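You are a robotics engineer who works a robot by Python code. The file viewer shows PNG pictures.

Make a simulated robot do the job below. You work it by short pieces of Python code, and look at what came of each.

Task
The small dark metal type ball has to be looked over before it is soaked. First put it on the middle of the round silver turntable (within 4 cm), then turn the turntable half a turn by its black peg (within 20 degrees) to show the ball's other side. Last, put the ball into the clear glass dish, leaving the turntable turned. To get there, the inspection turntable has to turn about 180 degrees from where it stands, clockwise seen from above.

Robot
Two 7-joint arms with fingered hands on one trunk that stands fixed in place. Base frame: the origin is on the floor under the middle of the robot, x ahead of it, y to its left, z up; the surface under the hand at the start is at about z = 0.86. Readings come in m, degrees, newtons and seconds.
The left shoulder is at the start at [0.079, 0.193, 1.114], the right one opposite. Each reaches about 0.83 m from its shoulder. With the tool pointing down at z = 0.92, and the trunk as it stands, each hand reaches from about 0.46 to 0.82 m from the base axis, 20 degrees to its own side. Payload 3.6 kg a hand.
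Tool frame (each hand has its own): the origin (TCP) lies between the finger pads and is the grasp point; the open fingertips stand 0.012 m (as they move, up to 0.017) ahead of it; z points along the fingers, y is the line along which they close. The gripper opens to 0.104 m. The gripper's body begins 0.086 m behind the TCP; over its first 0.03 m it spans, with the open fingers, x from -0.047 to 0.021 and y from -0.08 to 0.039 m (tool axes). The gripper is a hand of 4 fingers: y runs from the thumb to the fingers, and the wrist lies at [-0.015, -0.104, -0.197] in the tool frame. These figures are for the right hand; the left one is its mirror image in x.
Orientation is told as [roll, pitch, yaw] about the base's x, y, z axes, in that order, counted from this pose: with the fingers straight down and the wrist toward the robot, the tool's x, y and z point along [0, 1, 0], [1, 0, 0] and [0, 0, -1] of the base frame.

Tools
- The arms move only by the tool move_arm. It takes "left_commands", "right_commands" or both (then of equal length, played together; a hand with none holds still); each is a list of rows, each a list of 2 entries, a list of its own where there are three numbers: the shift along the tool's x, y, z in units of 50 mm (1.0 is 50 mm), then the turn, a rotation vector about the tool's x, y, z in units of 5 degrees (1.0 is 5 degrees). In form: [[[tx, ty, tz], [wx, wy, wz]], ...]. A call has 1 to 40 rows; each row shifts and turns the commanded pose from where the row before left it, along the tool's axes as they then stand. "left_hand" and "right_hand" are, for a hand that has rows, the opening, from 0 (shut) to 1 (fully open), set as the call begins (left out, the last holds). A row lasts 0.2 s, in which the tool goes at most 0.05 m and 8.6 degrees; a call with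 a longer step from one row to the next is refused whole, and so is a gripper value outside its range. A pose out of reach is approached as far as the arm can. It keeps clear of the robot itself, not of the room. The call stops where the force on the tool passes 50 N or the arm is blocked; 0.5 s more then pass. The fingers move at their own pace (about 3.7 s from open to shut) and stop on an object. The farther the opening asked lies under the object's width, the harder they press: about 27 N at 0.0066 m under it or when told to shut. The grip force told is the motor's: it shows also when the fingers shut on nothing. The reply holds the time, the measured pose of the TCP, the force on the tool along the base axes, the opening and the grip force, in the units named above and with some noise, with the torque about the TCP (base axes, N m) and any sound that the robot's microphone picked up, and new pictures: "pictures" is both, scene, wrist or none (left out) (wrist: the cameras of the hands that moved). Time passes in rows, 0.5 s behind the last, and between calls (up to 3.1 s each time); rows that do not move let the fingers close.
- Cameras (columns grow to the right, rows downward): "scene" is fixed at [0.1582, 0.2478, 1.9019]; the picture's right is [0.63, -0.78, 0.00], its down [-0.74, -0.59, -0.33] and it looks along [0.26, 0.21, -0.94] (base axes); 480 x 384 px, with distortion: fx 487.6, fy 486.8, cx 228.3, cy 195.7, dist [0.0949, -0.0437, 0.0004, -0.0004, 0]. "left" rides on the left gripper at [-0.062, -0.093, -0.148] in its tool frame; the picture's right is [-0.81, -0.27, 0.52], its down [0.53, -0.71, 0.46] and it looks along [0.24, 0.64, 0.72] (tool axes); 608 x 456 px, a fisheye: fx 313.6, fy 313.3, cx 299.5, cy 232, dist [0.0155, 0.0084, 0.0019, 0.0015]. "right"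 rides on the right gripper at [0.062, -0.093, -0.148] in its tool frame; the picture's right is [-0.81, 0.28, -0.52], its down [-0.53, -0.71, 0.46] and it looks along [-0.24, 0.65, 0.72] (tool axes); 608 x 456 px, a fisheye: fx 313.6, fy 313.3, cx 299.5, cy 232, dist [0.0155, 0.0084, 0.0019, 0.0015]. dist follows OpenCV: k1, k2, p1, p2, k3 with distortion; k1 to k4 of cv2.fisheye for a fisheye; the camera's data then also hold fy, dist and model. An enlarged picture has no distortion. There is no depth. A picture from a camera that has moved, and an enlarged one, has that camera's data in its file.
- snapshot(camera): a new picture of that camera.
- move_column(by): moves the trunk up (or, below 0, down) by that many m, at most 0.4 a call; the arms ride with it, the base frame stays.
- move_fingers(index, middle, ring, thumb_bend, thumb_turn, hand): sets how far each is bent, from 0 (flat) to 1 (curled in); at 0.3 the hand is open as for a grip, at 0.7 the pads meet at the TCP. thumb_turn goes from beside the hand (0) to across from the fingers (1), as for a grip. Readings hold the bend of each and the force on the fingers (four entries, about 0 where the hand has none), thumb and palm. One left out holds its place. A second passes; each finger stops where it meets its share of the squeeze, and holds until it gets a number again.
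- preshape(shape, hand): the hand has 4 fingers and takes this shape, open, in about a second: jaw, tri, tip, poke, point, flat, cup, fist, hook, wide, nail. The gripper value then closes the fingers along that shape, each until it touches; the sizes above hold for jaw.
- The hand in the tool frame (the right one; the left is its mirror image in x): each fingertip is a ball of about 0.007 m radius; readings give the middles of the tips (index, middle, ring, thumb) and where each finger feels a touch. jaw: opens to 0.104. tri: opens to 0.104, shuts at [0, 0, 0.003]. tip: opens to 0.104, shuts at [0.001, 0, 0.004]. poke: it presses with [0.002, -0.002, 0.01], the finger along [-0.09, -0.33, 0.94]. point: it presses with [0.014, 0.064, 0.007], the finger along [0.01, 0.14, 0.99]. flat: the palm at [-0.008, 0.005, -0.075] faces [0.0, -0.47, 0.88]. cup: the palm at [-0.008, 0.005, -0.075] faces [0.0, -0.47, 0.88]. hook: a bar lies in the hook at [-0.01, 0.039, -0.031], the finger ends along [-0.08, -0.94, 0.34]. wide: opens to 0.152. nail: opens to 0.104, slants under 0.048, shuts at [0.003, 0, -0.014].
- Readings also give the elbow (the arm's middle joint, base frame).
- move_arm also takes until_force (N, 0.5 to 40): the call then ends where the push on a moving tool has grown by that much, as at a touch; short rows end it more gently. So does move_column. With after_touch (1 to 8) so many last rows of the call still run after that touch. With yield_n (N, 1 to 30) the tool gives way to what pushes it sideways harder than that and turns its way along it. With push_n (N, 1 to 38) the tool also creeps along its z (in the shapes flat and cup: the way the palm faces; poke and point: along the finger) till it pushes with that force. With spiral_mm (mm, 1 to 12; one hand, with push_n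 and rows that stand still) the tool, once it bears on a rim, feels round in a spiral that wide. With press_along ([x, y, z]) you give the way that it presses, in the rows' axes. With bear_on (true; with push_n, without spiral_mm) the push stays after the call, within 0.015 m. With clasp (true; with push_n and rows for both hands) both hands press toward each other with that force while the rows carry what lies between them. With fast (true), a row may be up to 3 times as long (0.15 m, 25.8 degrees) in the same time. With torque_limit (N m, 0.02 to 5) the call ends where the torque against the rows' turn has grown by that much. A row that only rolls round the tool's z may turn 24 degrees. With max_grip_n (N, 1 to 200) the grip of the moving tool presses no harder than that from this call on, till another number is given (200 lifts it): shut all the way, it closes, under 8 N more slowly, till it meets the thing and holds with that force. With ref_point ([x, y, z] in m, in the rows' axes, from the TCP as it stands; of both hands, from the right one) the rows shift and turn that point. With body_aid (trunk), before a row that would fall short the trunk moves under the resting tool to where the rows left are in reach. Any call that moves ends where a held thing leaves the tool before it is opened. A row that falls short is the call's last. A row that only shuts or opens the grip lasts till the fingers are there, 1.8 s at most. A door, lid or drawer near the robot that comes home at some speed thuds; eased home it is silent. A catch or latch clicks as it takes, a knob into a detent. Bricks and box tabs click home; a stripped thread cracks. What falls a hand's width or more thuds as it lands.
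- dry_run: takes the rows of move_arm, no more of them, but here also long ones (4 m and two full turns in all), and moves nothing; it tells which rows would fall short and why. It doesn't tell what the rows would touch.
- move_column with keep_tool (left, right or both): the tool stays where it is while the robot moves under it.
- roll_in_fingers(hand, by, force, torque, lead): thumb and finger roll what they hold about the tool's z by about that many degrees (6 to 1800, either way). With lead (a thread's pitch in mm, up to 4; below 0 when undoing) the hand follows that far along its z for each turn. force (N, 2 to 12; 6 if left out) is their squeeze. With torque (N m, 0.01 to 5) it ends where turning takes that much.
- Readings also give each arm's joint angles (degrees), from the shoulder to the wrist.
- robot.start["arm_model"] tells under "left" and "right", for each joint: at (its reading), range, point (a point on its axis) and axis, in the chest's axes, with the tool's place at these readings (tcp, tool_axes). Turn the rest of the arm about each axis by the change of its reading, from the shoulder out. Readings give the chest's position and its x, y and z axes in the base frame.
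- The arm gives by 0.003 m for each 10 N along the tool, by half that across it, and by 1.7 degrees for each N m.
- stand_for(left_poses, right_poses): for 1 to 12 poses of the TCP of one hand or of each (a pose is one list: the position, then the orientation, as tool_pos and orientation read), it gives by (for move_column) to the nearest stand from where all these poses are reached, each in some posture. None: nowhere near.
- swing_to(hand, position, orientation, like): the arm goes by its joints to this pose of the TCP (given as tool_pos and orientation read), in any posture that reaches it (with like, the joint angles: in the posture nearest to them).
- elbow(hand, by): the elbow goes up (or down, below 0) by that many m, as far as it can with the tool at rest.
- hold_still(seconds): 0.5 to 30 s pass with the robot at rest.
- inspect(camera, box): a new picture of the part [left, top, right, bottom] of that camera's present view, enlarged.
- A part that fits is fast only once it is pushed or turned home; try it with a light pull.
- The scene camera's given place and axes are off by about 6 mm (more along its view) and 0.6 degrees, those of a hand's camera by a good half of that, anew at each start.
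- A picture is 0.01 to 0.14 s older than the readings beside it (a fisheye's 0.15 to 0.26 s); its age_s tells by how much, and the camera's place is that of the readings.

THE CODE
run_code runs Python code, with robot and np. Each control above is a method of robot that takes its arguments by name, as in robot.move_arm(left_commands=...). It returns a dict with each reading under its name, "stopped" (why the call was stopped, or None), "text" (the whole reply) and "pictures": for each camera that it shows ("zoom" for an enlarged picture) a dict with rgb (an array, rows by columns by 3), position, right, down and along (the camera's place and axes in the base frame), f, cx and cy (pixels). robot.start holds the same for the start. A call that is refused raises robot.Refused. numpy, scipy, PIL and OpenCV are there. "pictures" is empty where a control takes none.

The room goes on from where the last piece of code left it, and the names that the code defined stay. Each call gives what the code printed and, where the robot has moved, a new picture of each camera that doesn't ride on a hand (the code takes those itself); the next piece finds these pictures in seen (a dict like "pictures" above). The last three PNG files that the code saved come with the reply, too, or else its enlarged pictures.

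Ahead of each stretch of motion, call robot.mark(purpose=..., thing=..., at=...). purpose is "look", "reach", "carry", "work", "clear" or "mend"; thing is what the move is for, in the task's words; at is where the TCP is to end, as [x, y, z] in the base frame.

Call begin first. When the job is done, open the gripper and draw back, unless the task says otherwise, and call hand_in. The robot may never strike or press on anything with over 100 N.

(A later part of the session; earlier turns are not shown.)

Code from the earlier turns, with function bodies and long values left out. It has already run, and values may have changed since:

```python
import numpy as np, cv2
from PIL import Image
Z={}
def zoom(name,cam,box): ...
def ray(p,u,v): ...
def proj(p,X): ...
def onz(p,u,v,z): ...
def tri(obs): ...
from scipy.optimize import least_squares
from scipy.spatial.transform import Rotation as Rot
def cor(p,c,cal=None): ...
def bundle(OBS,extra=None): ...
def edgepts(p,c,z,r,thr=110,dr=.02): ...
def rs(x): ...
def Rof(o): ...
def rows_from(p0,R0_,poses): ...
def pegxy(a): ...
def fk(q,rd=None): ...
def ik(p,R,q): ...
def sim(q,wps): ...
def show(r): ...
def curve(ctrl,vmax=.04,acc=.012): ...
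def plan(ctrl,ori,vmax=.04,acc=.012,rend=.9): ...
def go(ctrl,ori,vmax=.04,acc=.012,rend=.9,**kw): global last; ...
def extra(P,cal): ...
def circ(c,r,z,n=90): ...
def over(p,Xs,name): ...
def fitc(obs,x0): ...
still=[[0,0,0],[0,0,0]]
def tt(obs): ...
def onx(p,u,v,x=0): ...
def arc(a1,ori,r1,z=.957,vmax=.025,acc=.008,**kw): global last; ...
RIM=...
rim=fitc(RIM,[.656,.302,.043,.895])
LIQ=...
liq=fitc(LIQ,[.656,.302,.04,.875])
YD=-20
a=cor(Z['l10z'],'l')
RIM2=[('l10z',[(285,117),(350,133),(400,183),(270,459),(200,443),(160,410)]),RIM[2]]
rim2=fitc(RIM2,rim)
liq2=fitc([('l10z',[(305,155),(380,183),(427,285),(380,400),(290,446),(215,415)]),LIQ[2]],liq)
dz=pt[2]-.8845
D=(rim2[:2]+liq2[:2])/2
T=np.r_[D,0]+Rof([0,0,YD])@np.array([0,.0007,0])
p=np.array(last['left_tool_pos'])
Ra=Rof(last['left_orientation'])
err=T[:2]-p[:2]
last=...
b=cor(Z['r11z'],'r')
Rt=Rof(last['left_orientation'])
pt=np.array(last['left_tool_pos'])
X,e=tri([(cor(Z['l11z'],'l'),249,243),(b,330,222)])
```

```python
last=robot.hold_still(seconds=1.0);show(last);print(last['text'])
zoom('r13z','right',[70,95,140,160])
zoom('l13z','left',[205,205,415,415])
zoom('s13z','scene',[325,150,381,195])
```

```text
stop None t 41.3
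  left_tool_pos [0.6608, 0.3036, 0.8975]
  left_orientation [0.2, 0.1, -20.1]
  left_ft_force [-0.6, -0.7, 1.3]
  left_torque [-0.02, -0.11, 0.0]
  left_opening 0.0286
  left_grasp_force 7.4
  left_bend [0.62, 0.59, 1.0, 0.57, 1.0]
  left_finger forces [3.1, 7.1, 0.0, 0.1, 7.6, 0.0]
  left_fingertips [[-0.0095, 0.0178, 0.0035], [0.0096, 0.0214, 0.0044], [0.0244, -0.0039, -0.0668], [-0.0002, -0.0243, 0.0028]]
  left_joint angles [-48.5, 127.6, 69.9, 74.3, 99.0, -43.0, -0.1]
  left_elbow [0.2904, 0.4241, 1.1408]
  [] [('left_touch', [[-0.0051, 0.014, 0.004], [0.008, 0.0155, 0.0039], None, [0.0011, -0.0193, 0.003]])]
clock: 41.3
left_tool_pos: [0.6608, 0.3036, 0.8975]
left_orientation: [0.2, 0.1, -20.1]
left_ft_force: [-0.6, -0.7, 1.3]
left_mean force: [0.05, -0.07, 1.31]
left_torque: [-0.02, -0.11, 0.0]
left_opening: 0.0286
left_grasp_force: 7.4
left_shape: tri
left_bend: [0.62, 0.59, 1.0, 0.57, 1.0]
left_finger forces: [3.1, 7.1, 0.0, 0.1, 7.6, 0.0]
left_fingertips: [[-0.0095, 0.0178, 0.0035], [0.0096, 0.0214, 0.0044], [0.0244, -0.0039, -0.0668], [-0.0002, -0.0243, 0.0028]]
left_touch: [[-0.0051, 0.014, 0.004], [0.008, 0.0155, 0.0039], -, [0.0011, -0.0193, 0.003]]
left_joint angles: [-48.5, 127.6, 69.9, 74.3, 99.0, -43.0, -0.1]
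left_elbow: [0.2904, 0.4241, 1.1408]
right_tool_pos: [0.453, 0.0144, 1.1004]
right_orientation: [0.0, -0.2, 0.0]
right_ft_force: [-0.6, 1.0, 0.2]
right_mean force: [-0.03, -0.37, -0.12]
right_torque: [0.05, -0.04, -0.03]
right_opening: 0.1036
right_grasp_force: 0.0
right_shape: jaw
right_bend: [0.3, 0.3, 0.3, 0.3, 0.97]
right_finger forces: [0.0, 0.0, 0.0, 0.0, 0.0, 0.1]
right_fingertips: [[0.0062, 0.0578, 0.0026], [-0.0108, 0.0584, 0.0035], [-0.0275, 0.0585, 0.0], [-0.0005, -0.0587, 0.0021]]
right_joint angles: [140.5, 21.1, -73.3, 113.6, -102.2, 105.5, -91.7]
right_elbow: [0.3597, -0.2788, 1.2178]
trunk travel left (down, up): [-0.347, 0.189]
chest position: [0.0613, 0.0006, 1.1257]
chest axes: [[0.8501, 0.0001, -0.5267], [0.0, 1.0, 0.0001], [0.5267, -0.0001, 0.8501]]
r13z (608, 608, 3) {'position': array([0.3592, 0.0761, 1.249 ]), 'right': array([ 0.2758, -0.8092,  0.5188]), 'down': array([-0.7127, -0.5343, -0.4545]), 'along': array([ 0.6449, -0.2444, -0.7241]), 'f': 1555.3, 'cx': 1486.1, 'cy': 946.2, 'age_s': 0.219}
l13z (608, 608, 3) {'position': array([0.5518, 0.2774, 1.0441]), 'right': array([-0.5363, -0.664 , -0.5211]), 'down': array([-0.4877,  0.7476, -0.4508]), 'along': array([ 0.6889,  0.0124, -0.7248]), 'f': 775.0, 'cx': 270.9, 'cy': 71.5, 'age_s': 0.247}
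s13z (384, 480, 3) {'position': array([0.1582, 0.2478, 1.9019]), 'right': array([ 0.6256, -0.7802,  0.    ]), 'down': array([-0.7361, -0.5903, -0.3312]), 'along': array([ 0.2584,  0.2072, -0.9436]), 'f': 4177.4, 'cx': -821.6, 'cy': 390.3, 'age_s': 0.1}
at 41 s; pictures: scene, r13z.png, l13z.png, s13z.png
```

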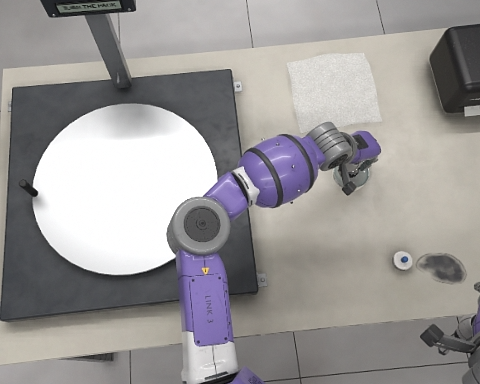

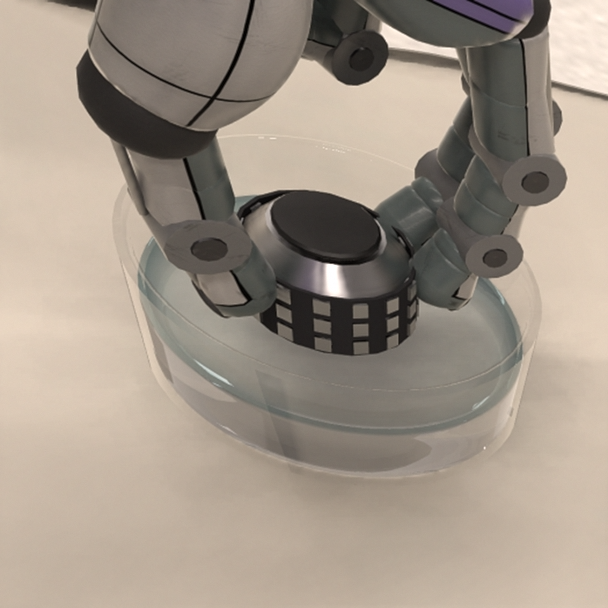

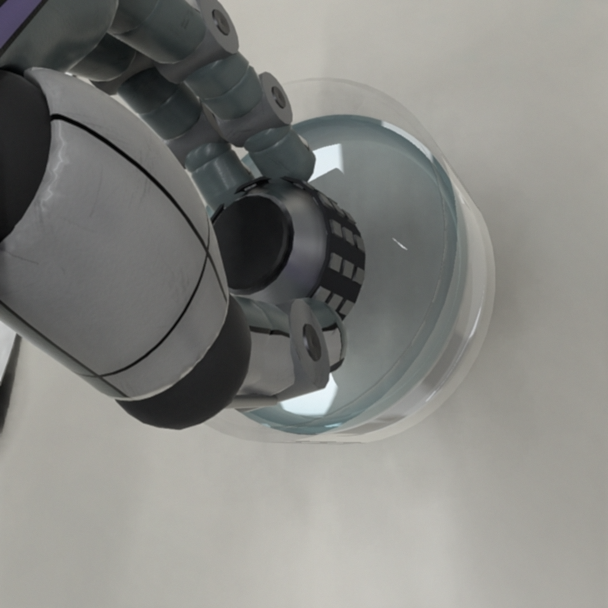

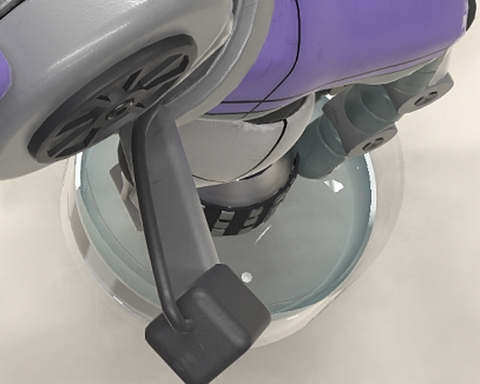

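```python
robot.mark(purpose='carry',thing='type ball, into the glass dish',at=[float(T[0]),float(T[1]),.884])
p=np.array(last['left_tool_pos']);Ra=Rof(last['left_orientation'])
prof=[(0,2),(0,4),(0,6),(0,8),(0,10),(.3,12),(1,12),(2,12),(3,12),(4,12),(5,12),(6,11),(7,9),(8,7),(9,5),(10,3),(11,1),(12,0),(13,0),(14,0),(15,0)]
poses=[([p[0],p[1],p[2]-d/1000],Ra@Rot.from_rotvec([0,-np.radians(t),0]).as_matrix()) for d,t in prof]
last=robot.move_arm(left_commands=rows_from(p,Ra,poses),until_force=3.0);show(last)
zoom('r14z','right',[70,95,140,160])
zoom('l14z','left',[205,205,415,415])
```

```text
stop stopped in row 14 (left hand): the force on the tool changed by as much as was asked; the commanded pose now lies on the row's line, as far along as the tool got t 44.5
  left_tool_pos [0.661, 0.3033, 0.8935]
  left_orientation [-10.9, 0.0, -20.1]
  left_ft_force [1.1, 0.1, -0.5]
  left_torque [0.0, -0.01, 0.04]
  left_opening 0.0272
  left_grasp_force 7.6
  left_bend [0.62, 0.6, 1.0, 0.58, 1.0]
  left_finger forces [2.9, 7.7, 0.0, 0.1, 10.4, 0.0]
  left_fingertips [[-0.0079, 0.0178, 0.0038], [0.0092, 0.0203, 0.0039], [0.0244, -0.0039, -0.0668], [0.0009, -0.0246, 0.0031]]
  left_joint angles [-52.9, 128.6, 74.0, 64.3, 117.3, -46.3, -13.6]
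  left_elbow [0.2955, 0.4189, 1.124]
  ["left joints allow a turn about the tool's z of: [30.0, -90.0]", "stopped in row 14 (left hand): the force on the tool changed by as much as was asked; the commanded pose now lies on the row's line, as far along as the tool got"] [('left_touch', [[-0.0051, 0.013, 0.0037], [0.0086, 0.0148, 0.0038], None, [0.0015, -0.0216, 0.0023]])]
r14z (608, 608, 3) {'position': array([0.3592, 0.0761, 1.2489]), 'right': array([ 0.2759, -0.8092,  0.5187]), 'down': array([-0.7128, -0.5343, -0.4543]), 'along': array([ 0.6448, -0.2445, -0.7243]), 'f': 1555.3, 'cx': 1486.1, 'cy': 946.2, 'age_s': 0.195}
l14z (608, 608, 3) {'position': array([0.5617, 0.3051, 1.0497]), 'right': array([-0.5664, -0.7447, -0.3531]), 'down': array([-0.5186,  0.655 , -0.5494]), 'along': array([ 0.6405, -0.128 , -0.7572]), 'f': 775.0, 'cx': 270.9, 'cy': 71.5, 'age_s': 0.256}
at 45 s; pictures: scene, r14z.png, l14z.png
```

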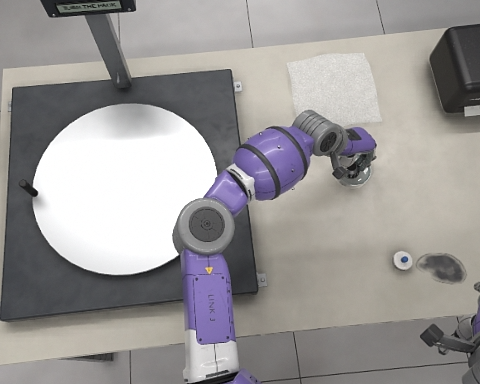

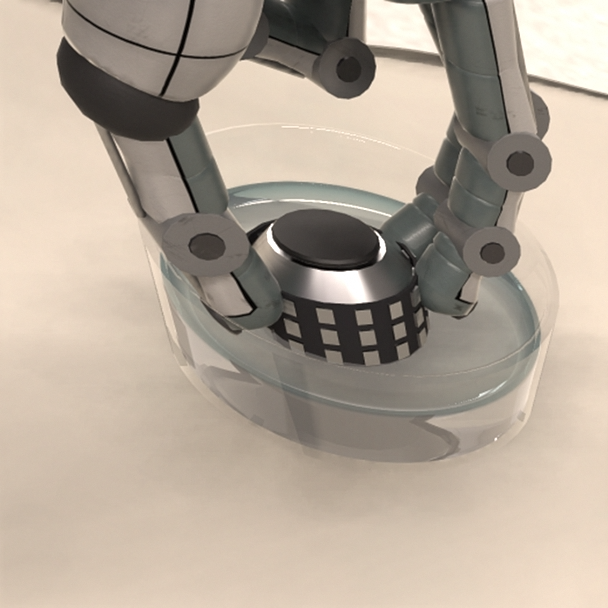

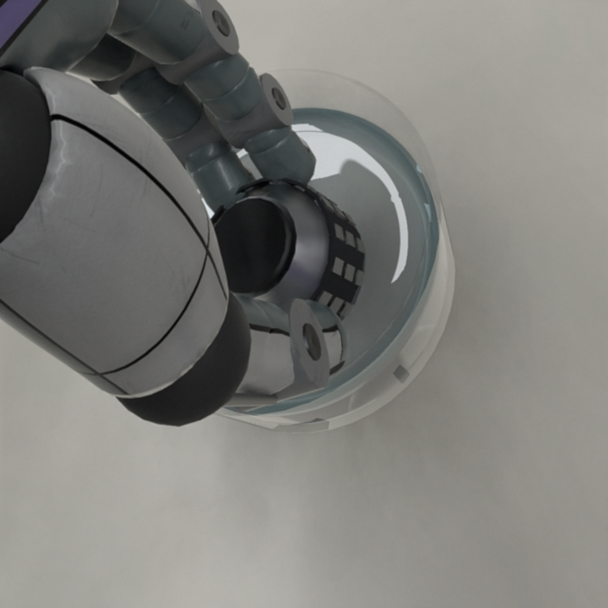

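```python
rim3=fitc([('r14z',[(280,124),(370,138),(558,300),(141,228)]),('l14z',[(300,68),(360,83),(410,130)])],rim2)
f=lambda x:np.array([np.hypot(*(onz(cor(Z[n],n[0]),u,v,rim2[3])[:2]-x))-rim2[2] for n,L in [('r14z',[(280,124),(370,138),(558,300),(141,228)]),('l14z',[(300,68),(360,83),(410,130)])] for u,v in L])
s=least_squares(f,D);print(s.x,s.fun,s.x-D)
over(cor(Z['r14z'],'r'),[circ(s.x,rim2[2],rim2[3]),circ(s.x,.039,.858)],'o2')
last=robot.hold_still(seconds=.5);show(last);print(last['left_mean force'])
zoom('r15z','right',[75,98,137,156])
zoom('s15z','scene',[325,150,381,195])
```

```text
[0.6675 0.3024 0.0431 0.8911] 0.0009548101624317282
[0.6677 0.3024] [ 0.0002 -0.0005 -0.0002  0.0006  0.001   0.0004 -0.0007] [ 0.0074 -0.0007]
stop None t 45.1
  left_tool_pos [0.661, 0.3033, 0.8935]
  left_orientation [-10.9, 0.0, -20.1]
  left_ft_force [-0.3, 0.1, 0.5]
  left_torque [-0.02, -0.03, 0.02]
  left_opening 0.0272
  left_grasp_force 7.7
  left_bend [0.62, 0.6, 1.0, 0.58, 1.0]
  left_finger forces [3.0, 7.7, 0.0, 0.0, 10.2, 0.0]
  left_fingertips [[-0.0079, 0.0178, 0.0038], [0.0092, 0.0203, 0.0039], [0.0244, -0.0039, -0.0668], [0.0009, -0.0246, 0.0031]]
  left_joint angles [-52.9, 128.6, 74.0, 64.3, 117.3, -46.3, -13.6]
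  left_elbow [0.2955, 0.4189, 1.124]
  [] [('left_touch', [[-0.0056, 0.0128, 0.0043], [0.0078, 0.015, 0.004], None, [0.0013, -0.02, 0.0031]])]
[0.17, -0.72, 0.65]
r15z (608, 608, 3) {'position': array([0.3593, 0.0762, 1.249 ]), 'right': array([ 0.2759, -0.8092,  0.5188]), 'down': array([-0.7127, -0.5343, -0.4544]), 'along': array([ 0.6449, -0.2445, -0.7242]), 'f': 1769.7, 'cx': 1632.5, 'cy': 1031.6, 'age_s': 0.205}
s15z (384, 480, 3) {'position': array([0.1582, 0.2478, 1.9019]), 'right': array([ 0.6256, -0.7802,  0.    ]), 'down': array([-0.7361, -0.5903, -0.3312]), 'along': array([ 0.2584,  0.2072, -0.9436]), 'f': 4177.4, 'cx': -821.6, 'cy': 390.3, 'age_s': 0.119}
at 45 s; pictures: scene, o2.png, r15z.png, s15z.png
```

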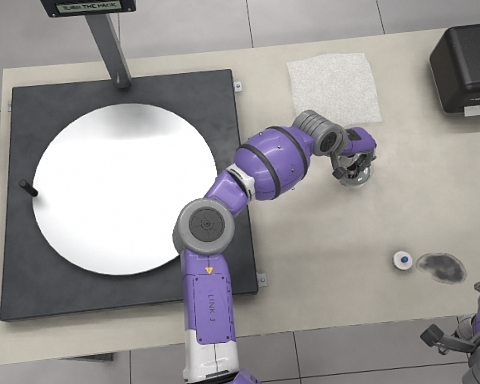

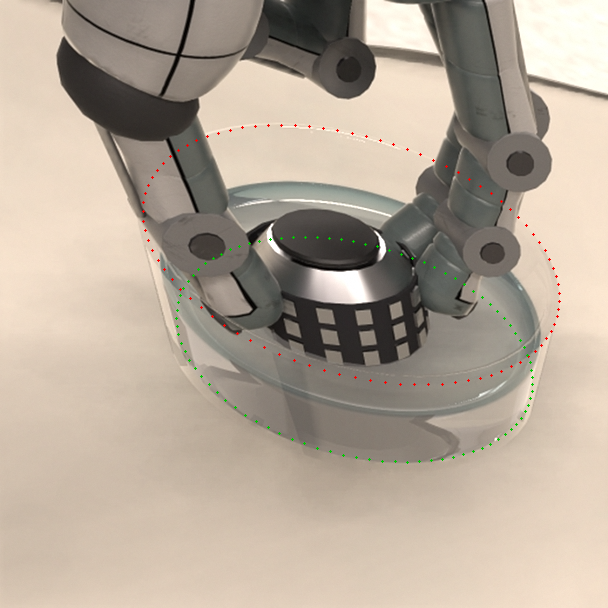

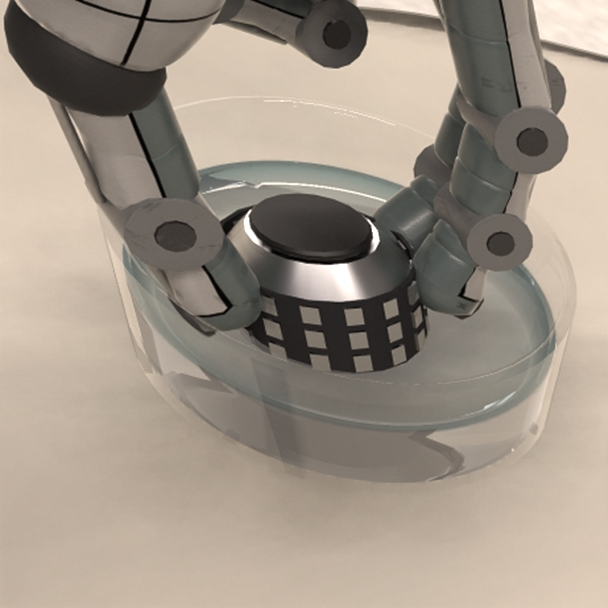

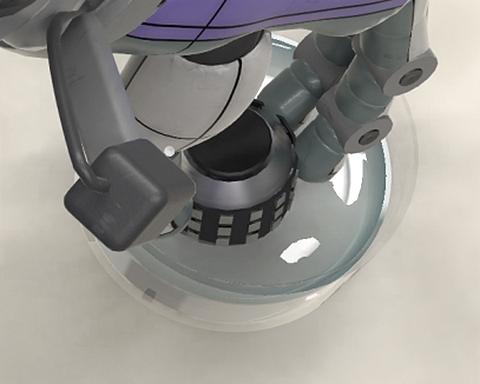

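```python
D2=s.x.copy()
p=np.array(last['left_tool_pos']);Ra=Rof(last['left_orientation'])
robot.mark(purpose='carry',thing='type ball, into the glass dish',at=[float(D2[0]),float(D2[1]),.888])
prof=[(.2,0,9),(.4,0,7),(.6,0,5),(.8,0,3),(.95,.3,1),(1,1,0)]+[(1,k,0) for k in range(2,12)]
poses=[([*(p[:2]+(D2-p[:2])*f_),p[2]-d/1000],Rof([-t,0,YD])) for f_,d,t in prof]
last=robot.move_arm(left_commands=rows_from(p,Ra,poses),until_force=2.5);show(last)
zoom('r16z','right',[75,92,145,157])
zoom('l16z','left',[205,205,415,415])
zoom('s16z','scene',[325,145,387,195])
```

```text
stop stopped in row 10 (left hand): the force on the tool changed by as much as was asked; the commanded pose now lies on the row's line, as far along as the tool got t 47.6
  left_tool_pos [0.6673, 0.3024, 0.89]
  left_orientation [-0.1, 0.2, -20.1]
  left_ft_force [0.1, 0.3, 0.1]
  left_torque [0.02, 0.02, -0.02]
  left_opening 0.0275
  left_grasp_force 8.1
  left_bend [0.62, 0.6, 1.0, 0.57, 1.0]
  left_finger forces [3.1, 7.9, 0.1, 0.0, 10.7, 0.0]
  left_fingertips [[-0.0087, 0.0172, 0.0041], [0.0081, 0.0205, 0.0032], [0.0244, -0.0039, -0.0668], [-0.0001, -0.0234, 0.003]]
  left_joint angles [-47.4, 129.7, 66.3, 71.6, 103.1, -41.0, -2.2]
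  left_elbow [0.2936, 0.4145, 1.1408]
  ["left joints allow a turn about the tool's z of: [40.0, -80.0]", "stopped in row 10 (left hand): the force on the tool changed by as much as was asked; the commanded pose now lies on the row's line, as far along as the tool got"] [('left_touch', [[-0.007, 0.0129, 0.0044], [0.0079, 0.0155, 0.0041], None, [-0.0002, -0.0225, 0.0015]])]
r16z (608, 608, 3) {'position': array([0.3593, 0.0762, 1.2489]), 'right': array([ 0.2759, -0.8092,  0.5188]), 'down': array([-0.7128, -0.5343, -0.4543]), 'along': array([ 0.6448, -0.2445, -0.7242]), 'f': 1582.4, 'cx': 1470.4, 'cy': 972.2, 'age_s': 0.187}
l16z (608, 608, 3) {'position': array([0.5585, 0.2758, 1.0388]), 'right': array([-0.5384, -0.6671, -0.5148]), 'down': array([-0.4895,  0.7449, -0.4534]), 'along': array([ 0.6859,  0.0078, -0.7277]), 'f': 775.0, 'cx': 270.9, 'cy': 71.5, 'age_s': 0.248}
s16z (384, 480, 3) {'position': array([0.1582, 0.2478, 1.9019]), 'right': array([ 0.6256, -0.7802,  0.    ]), 'down': array([-0.7361, -0.5903, -0.3312]), 'along': array([ 0.2584,  0.2072, -0.9436]), 'f': 3755.6, 'cx': -736.3, 'cy': 389.7, 'age_s': 0.102}
at 48 s; pictures: scene, r16z.png, l16z.png, s16z.png
```

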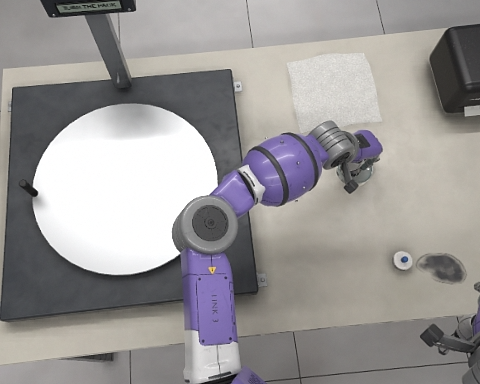

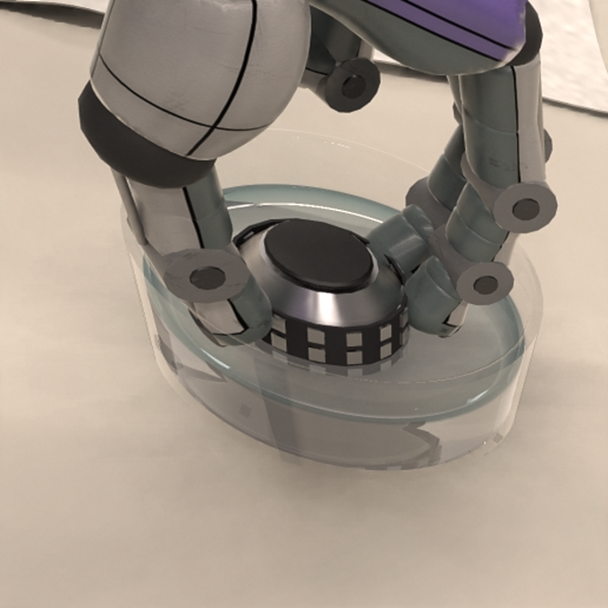

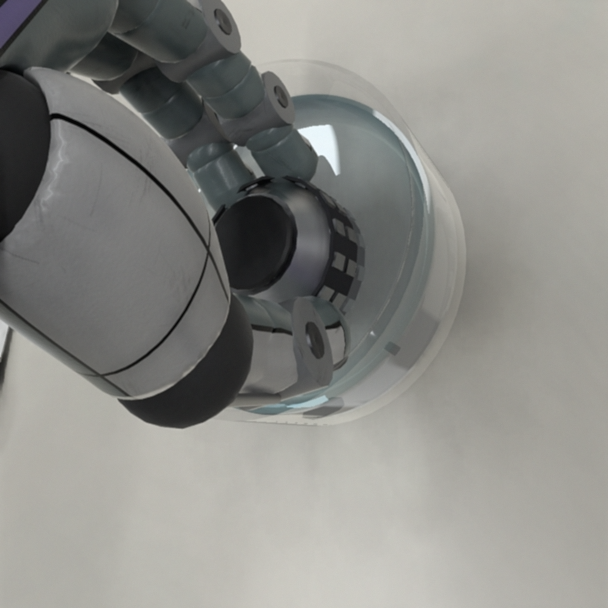

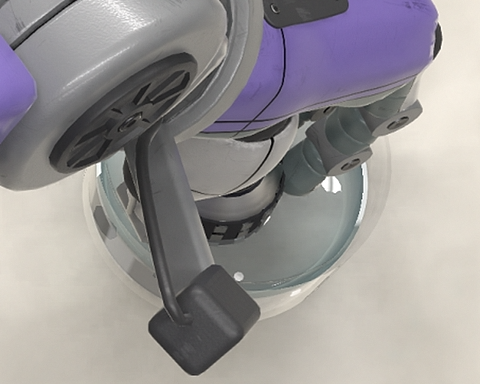

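```python
def dishxy(obs):
    f=lambda x:np.array([np.hypot(*(onz(cor(Z[n],n[0]),u,v,rim2[3])[:2]-x))-rim2[2] for n,L in obs for u,v in L])
    s=least_squares(f,D);print('dish',s.x,s.fun,s.x-D);return s.x
D3=dishxy([('r16z',[(330,141),(542,305),(121,228)]),('l16z',[(290,59),(350,73),(400,115)])])
robot.mark(purpose='clear',thing='type ball, in the glass dish',at=[float(v) for v in last['left_tool_pos']])
last=robot.move_arm(left_commands=[still]*3,left_hand=.36);show(last);print(last.get('left_mean force'))
zoom('r17z','right',[75,92,145,157])
zoom('l17z','left',[205,205,415,415])
zoom('s17z','scene',[325,145,387,195])
```

```text
dish [0.6724 0.3016] [-0.0006  0.0001  0.0005  0.0011 -0.0004 -0.0006] [ 0.0121 -0.0015]
stop None t 49.7
  left_tool_pos [0.6684, 0.3017, 0.895]
  left_orientation [0.0, -0.3, -20.0]
  left_ft_force [1.3, 0.0, 7.5]
  left_torque [0.0, -0.24, -0.05]
  left_opening 0.0356
  left_grasp_force 0.1
  left_bend [0.58, 0.57, 1.0, 0.55, 1.0]
  left_finger forces [0.0, 8.2, 0.0, 0.0, 7.5, 0.0]
  left_fingertips [[-0.0092, 0.0219, 0.0043], [0.0077, 0.024, 0.0041], [0.0244, -0.0039, -0.0668], [0.0, -0.0271, 0.003]]
  left_joint angles [-47.1, 129.6, 66.4, 71.7, 103.0, -40.8, -2.2]
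  left_elbow [0.2982, 0.4166, 1.1456]
  ["left joints allow a turn about the tool's z of: [40.0, -80.0]"] [('left_touch', [None, [0.0088, 0.0416, -0.0001], None, [-0.0011, -0.0362, -0.0012]])]
[0.22, -0.1, 2.62]
r17z (608, 608, 3) {'position': array([0.3588, 0.0759, 1.2491]), 'right': array([ 0.2757, -0.8093,  0.5187]), 'down': array([-0.7126, -0.5342, -0.4547]), 'along': array([ 0.6451, -0.2443, -0.724 ]), 'f': 1582.4, 'cx': 1470.4, 'cy': 972.2, 'age_s': 0.189}
l17z (608, 608, 3) {'position': array([0.5584, 0.2759, 1.0412]), 'right': array([-0.5338, -0.6677, -0.5188]), 'down': array([-0.4846,  0.7444, -0.4595]), 'along': array([ 0.693 ,  0.0061, -0.7209]), 'f': 775.0, 'cx': 270.9, 'cy': 71.5, 'age_s': 0.25}
s17z (384, 480, 3) {'position': array([0.1582, 0.2478, 1.9019]), 'right': array([ 0.6256, -0.7802,  0.    ]), 'down': array([-0.7361, -0.5903, -0.3312]), 'along': array([ 0.2584,  0.2072, -0.9436]), 'f': 3755.6, 'cx': -736.3, 'cy': 389.7, 'age_s': 0.103}
at 50 s; pictures: scene, r17z.png, l17z.png, s17z.png
```

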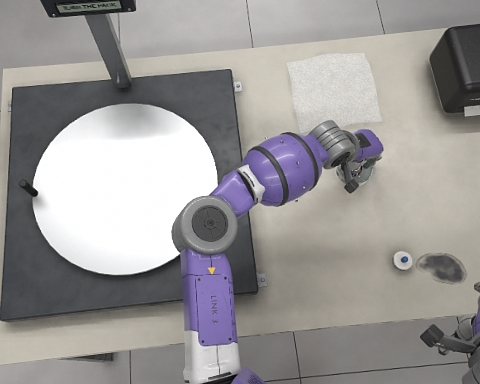

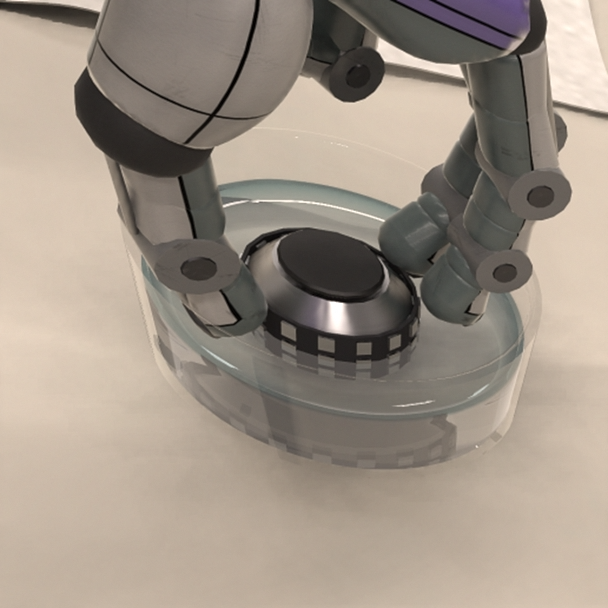

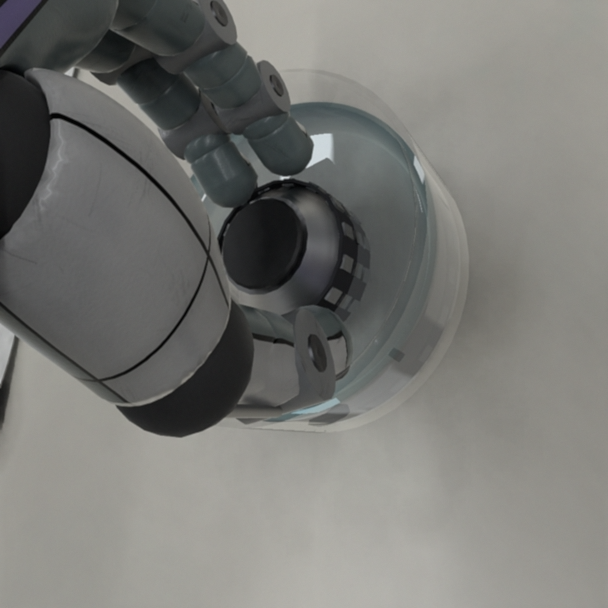

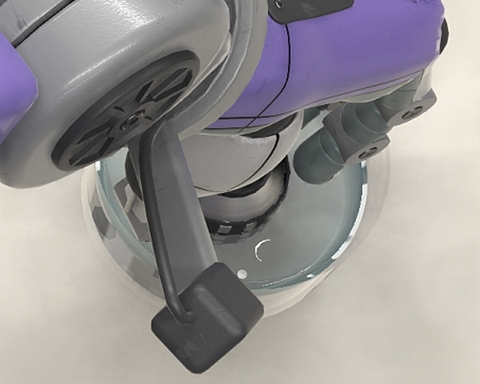

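```python
robot.mark(purpose='clear',thing='type ball, in the glass dish',at=[.52,.40,1.06])
last=robot.move_arm(left_commands=[still]*2+[[[0,0,-d/50],[0,0,0]] for d in (1,2,3,4,4)],left_hand=.32);show(last)
zoom('r18z','right',[75,92,145,157])
zoom('l18z','left',[205,205,415,415])
```

```text
stop stopped in row 2 (left hand): the held thing left the tool; the commanded pose is now the measured one t 50.6
  left_tool_pos [0.6662, 0.3019, 0.8906]
  left_orientation [-0.1, 0.1, -20.1]
  left_ft_force [-0.4, 0.4, 1.1]
  left_torque [-0.02, -0.04, 0.0]
  left_opening 0.0314
  left_grasp_force 0.0
  left_bend [0.57, 0.59, 0.96, 0.58, 1.0]
  left_finger forces [0.1, 2.3, 0.0, 0.1, 1.8, 0.2]
  left_fingertips [[-0.0076, 0.0241, 0.0037], [0.0093, 0.0223, 0.0026], [0.0246, -0.0072, -0.0566], [0.0002, -0.0235, 0.0027]]
  left_joint angles [-47.3, 129.6, 66.3, 71.7, 103.0, -40.9, -2.2]
  left_elbow [0.2965, 0.415, 1.1446]
  ["left joints allow a turn about the tool's z of: [40.0, -80.0]", 'stopped in row 2 (left hand): the held thing left the tool; the commanded pose is now the measured one'] [('left_touch', [None, [0.0113, 0.0449, -0.0043], None, [0.0004, -0.0318, -0.0018]])]
r18z (608, 608, 3) {'position': array([0.3591, 0.0761, 1.249 ]), 'right': array([ 0.2758, -0.8092,  0.5188]), 'down': array([-0.7127, -0.5343, -0.4545]), 'along': array([ 0.6449, -0.2445, -0.7241]), 'f': 1582.4, 'cx': 1470.4, 'cy': 972.2, 'age_s': 0.203}
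l18z (608, 608, 3) {'position': array([0.5568, 0.2762, 1.039 ]), 'right': array([-0.5369, -0.668 , -0.5153]), 'down': array([-0.4888,  0.744 , -0.4554]), 'along': array([ 0.6876,  0.0073, -0.726 ]), 'f': 775.0, 'cx': 270.9, 'cy': 71.5, 'age_s': 0.231}
at 51 s; pictures: scene, r18z.png, l18z.png
```

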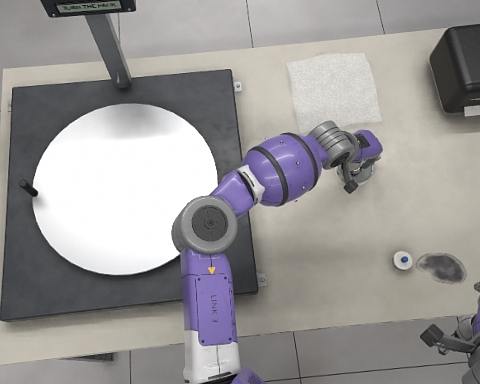

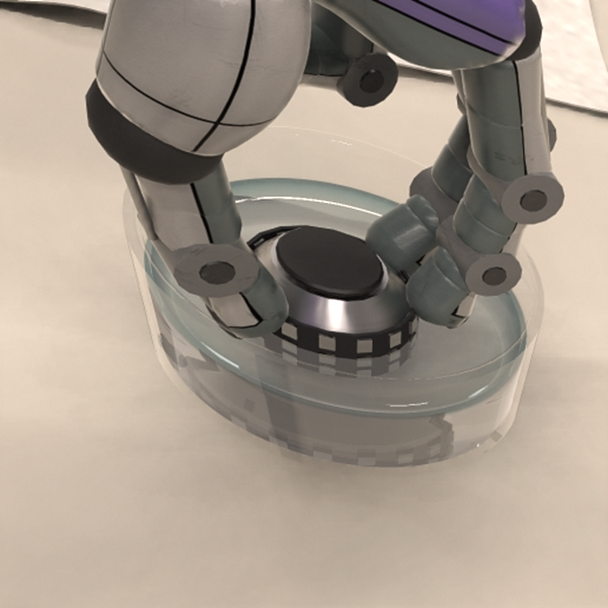

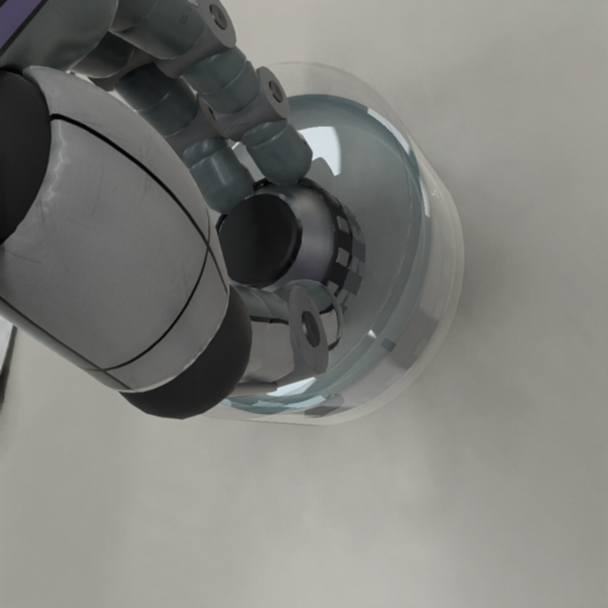

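```python
last=robot.move_arm(left_commands=[[[0,0,-d/50],[0,0,0]] for d in (1.5,2.5,4,6,6)]);show(last)
zoom('r19z','right',[75,92,145,157])
if last['stopped'] is None and max(last['left_finger forces'])<.4:
    p=last['left_tool_pos']
    go([[p[0],p[1],.97],[.62,.34,1.04],[.50,.44,1.08]],[0,0,0],vmax=.04,acc=.01,left_hand=1)
    zoom('r20z','right',[75,92,145,157])
    zoom('s20z','scene',[325,145,387,195])
```

```text
stop None t 52.1
  left_tool_pos [0.6656, 0.3014, 0.9108]
  left_orientation [-0.1, 0.2, -20.1]
  left_ft_force [0.2, 0.3, -0.3]
  left_torque [0.01, -0.01, -0.02]
  left_opening 0.035
  left_grasp_force 0.1
  left_bend [0.57, 0.57, 0.95, 0.56, 1.0]
  left_finger forces [0.0, 0.0, 0.0, 0.1, 0.0, 0.0]
  left_fingertips [[-0.0076, 0.0241, 0.0037], [0.0095, 0.0232, 0.0036], [0.0246, -0.0072, -0.0566], [-0.0006, -0.0249, 0.0034]]
  left_joint angles [-45.0, 129.5, 66.5, 71.9, 103.6, -43.4, -2.1]
  left_elbow [0.2926, 0.4182, 1.1536]
  ["left joints allow a turn about the tool's z of: [40.0, -80.0]"] []
r19z (608, 608, 3) {'position': array([0.3594, 0.0762, 1.2489]), 'right': array([ 0.2759, -0.8092,  0.5188]), 'down': array([-0.7128, -0.5343, -0.4543]), 'along': array([ 0.6448, -0.2445, -0.7243]), 'f': 1582.4, 'cx': 1470.4, 'cy': 972.2, 'age_s': 0.204}
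stop None t 54.8
  left_tool_pos [0.5012, 0.4421, 1.0786]
  left_orientation [-0.1, -0.1, -0.1]
  left_ft_force [-0.2, -0.3, 0.6]
  left_torque [-0.01, -0.01, 0.05]
  left_opening 0.1039
  left_grasp_force 0.1
  left_bend [0.3, 0.3, 0.95, 0.33, 0.97]
  left_finger forces [0.0, 0.0, 0.0, 0.0, 0.0, 0.0]
  left_fingertips [[-0.0085, 0.0582, 0.0026], [0.0091, 0.0589, 0.004], [0.0246, -0.0072, -0.0566], [-0.0001, -0.0599, 0.0008]]
  left_joint angles [-7.5, 98.4, 63.2, 96.3, 90.6, -76.6, 14.1]
  left_elbow [0.1344, 0.4984, 1.1626]
  ["left joints allow a turn about the tool's z of: [90.0, -140.0]"] []
r20z (608, 608, 3) {'position': array([0.3593, 0.0762, 1.2489]), 'right': array([ 0.2759, -0.8092,  0.5187]), 'down': array([-0.7128, -0.5343, -0.4543]), 'along': array([ 0.6447, -0.2445, -0.7243]), 'f': 1582.4, 'cx': 1470.4, 'cy': 972.2, 'age_s': 0.213}
s20z (384, 480, 3) {'position': array([0.1582, 0.2478, 1.9019]), 'right': array([ 0.6256, -0.7802,  0.    ]), 'down': array([-0.7361, -0.5903, -0.3312]), 'along': array([ 0.2584,  0.2072, -0.9436]), 'f': 3755.6, 'cx': -736.3, 'cy': 389.7, 'age_s': 0.127}
at 55 s; pictures: scene, r19z.png, r20z.png, s20z.png
```

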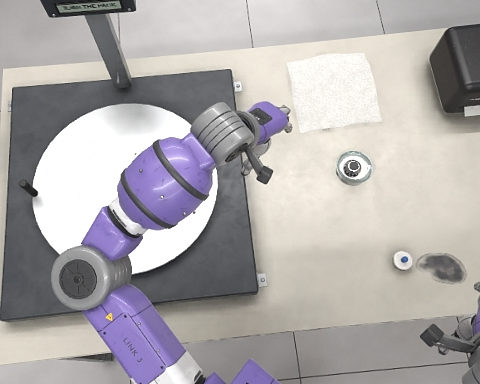

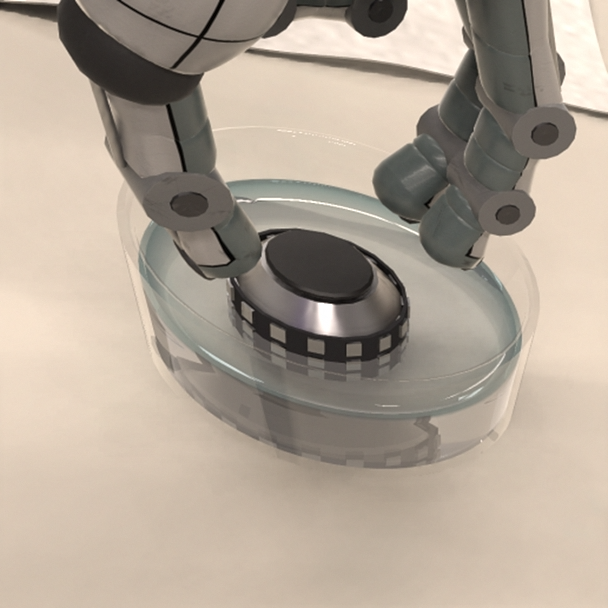

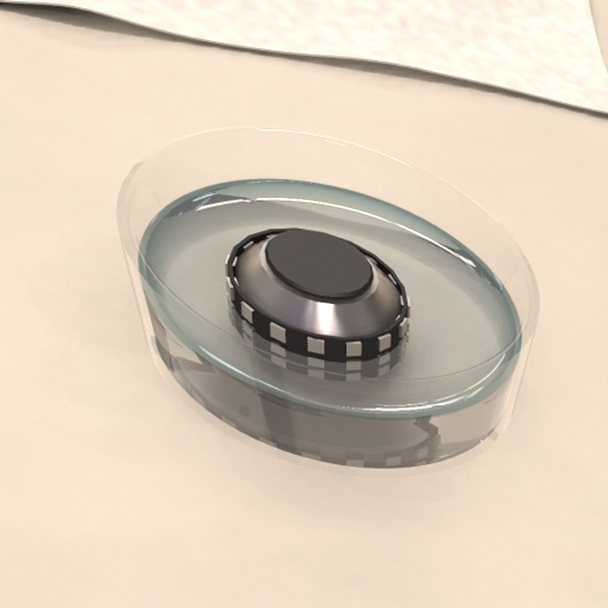

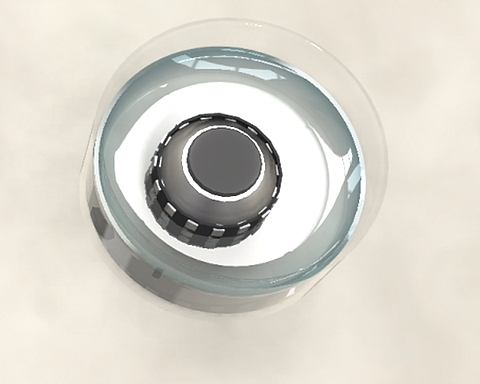

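```python
print('ball top',tri([(cor(Z['s20z'],'s'),224,160),(cor(Z['r20z'],'r'),319,263)]))
dishxy([('r20z',[(260,126),(117,220),(539,300)]),('s20z',[(225,18),(387,165)])])
zoom('s21p','scene',[0,155,60,203])
zoom('s21t','scene',[270,100,440,236])
r=robot.snapshot(camera='left');Image.fromarray(r['pictures']['left']['rgb']).save('l21.png')
```

```text
ball top (array([0.6677, 0.3048, 0.8902]), [0.0001, 0.0001])
dish [0.6728 0.3031] [ 0.0005  0.0004  0.0004 -0.0004  0.0002] [ 0.0126 -0.    ]
s21p (384, 480, 3) {'position': array([0.1582, 0.2478, 1.9019]), 'right': array([ 0.6256, -0.7802,  0.    ]), 'down': array([-0.7361, -0.5903, -0.3312]), 'along': array([ 0.2584,  0.2072, -0.9436]), 'f': 3938.2, 'cx': 1816.9, 'cy': 325.9, 'age_s': 0.127}
s21t (384, 480, 3) {'position': array([0.1582, 0.2478, 1.9019]), 'right': array([ 0.6256, -0.7802,  0.    ]), 'down': array([-0.7361, -0.5903, -0.3312]), 'along': array([ 0.2584,  0.2072, -0.9436]), 'f': 1379.0, 'cx': -113.5, 'cy': 270.0, 'age_s': 0.127}
at 55 s; pictures: s21p.png, s21t.png, l21.png
```

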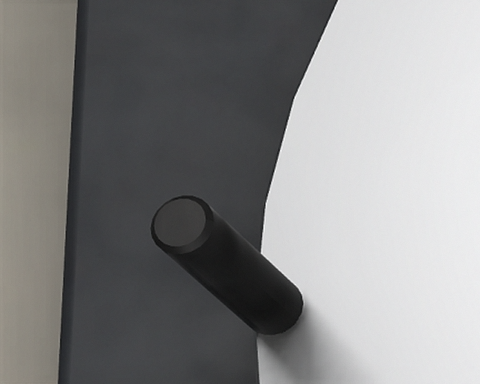

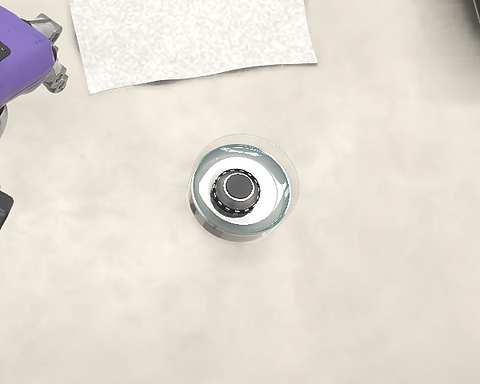

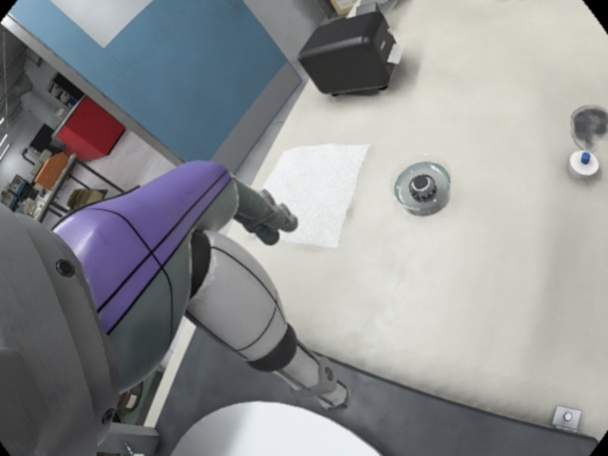

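Request:
hand_in()

```text
Handed in.
```

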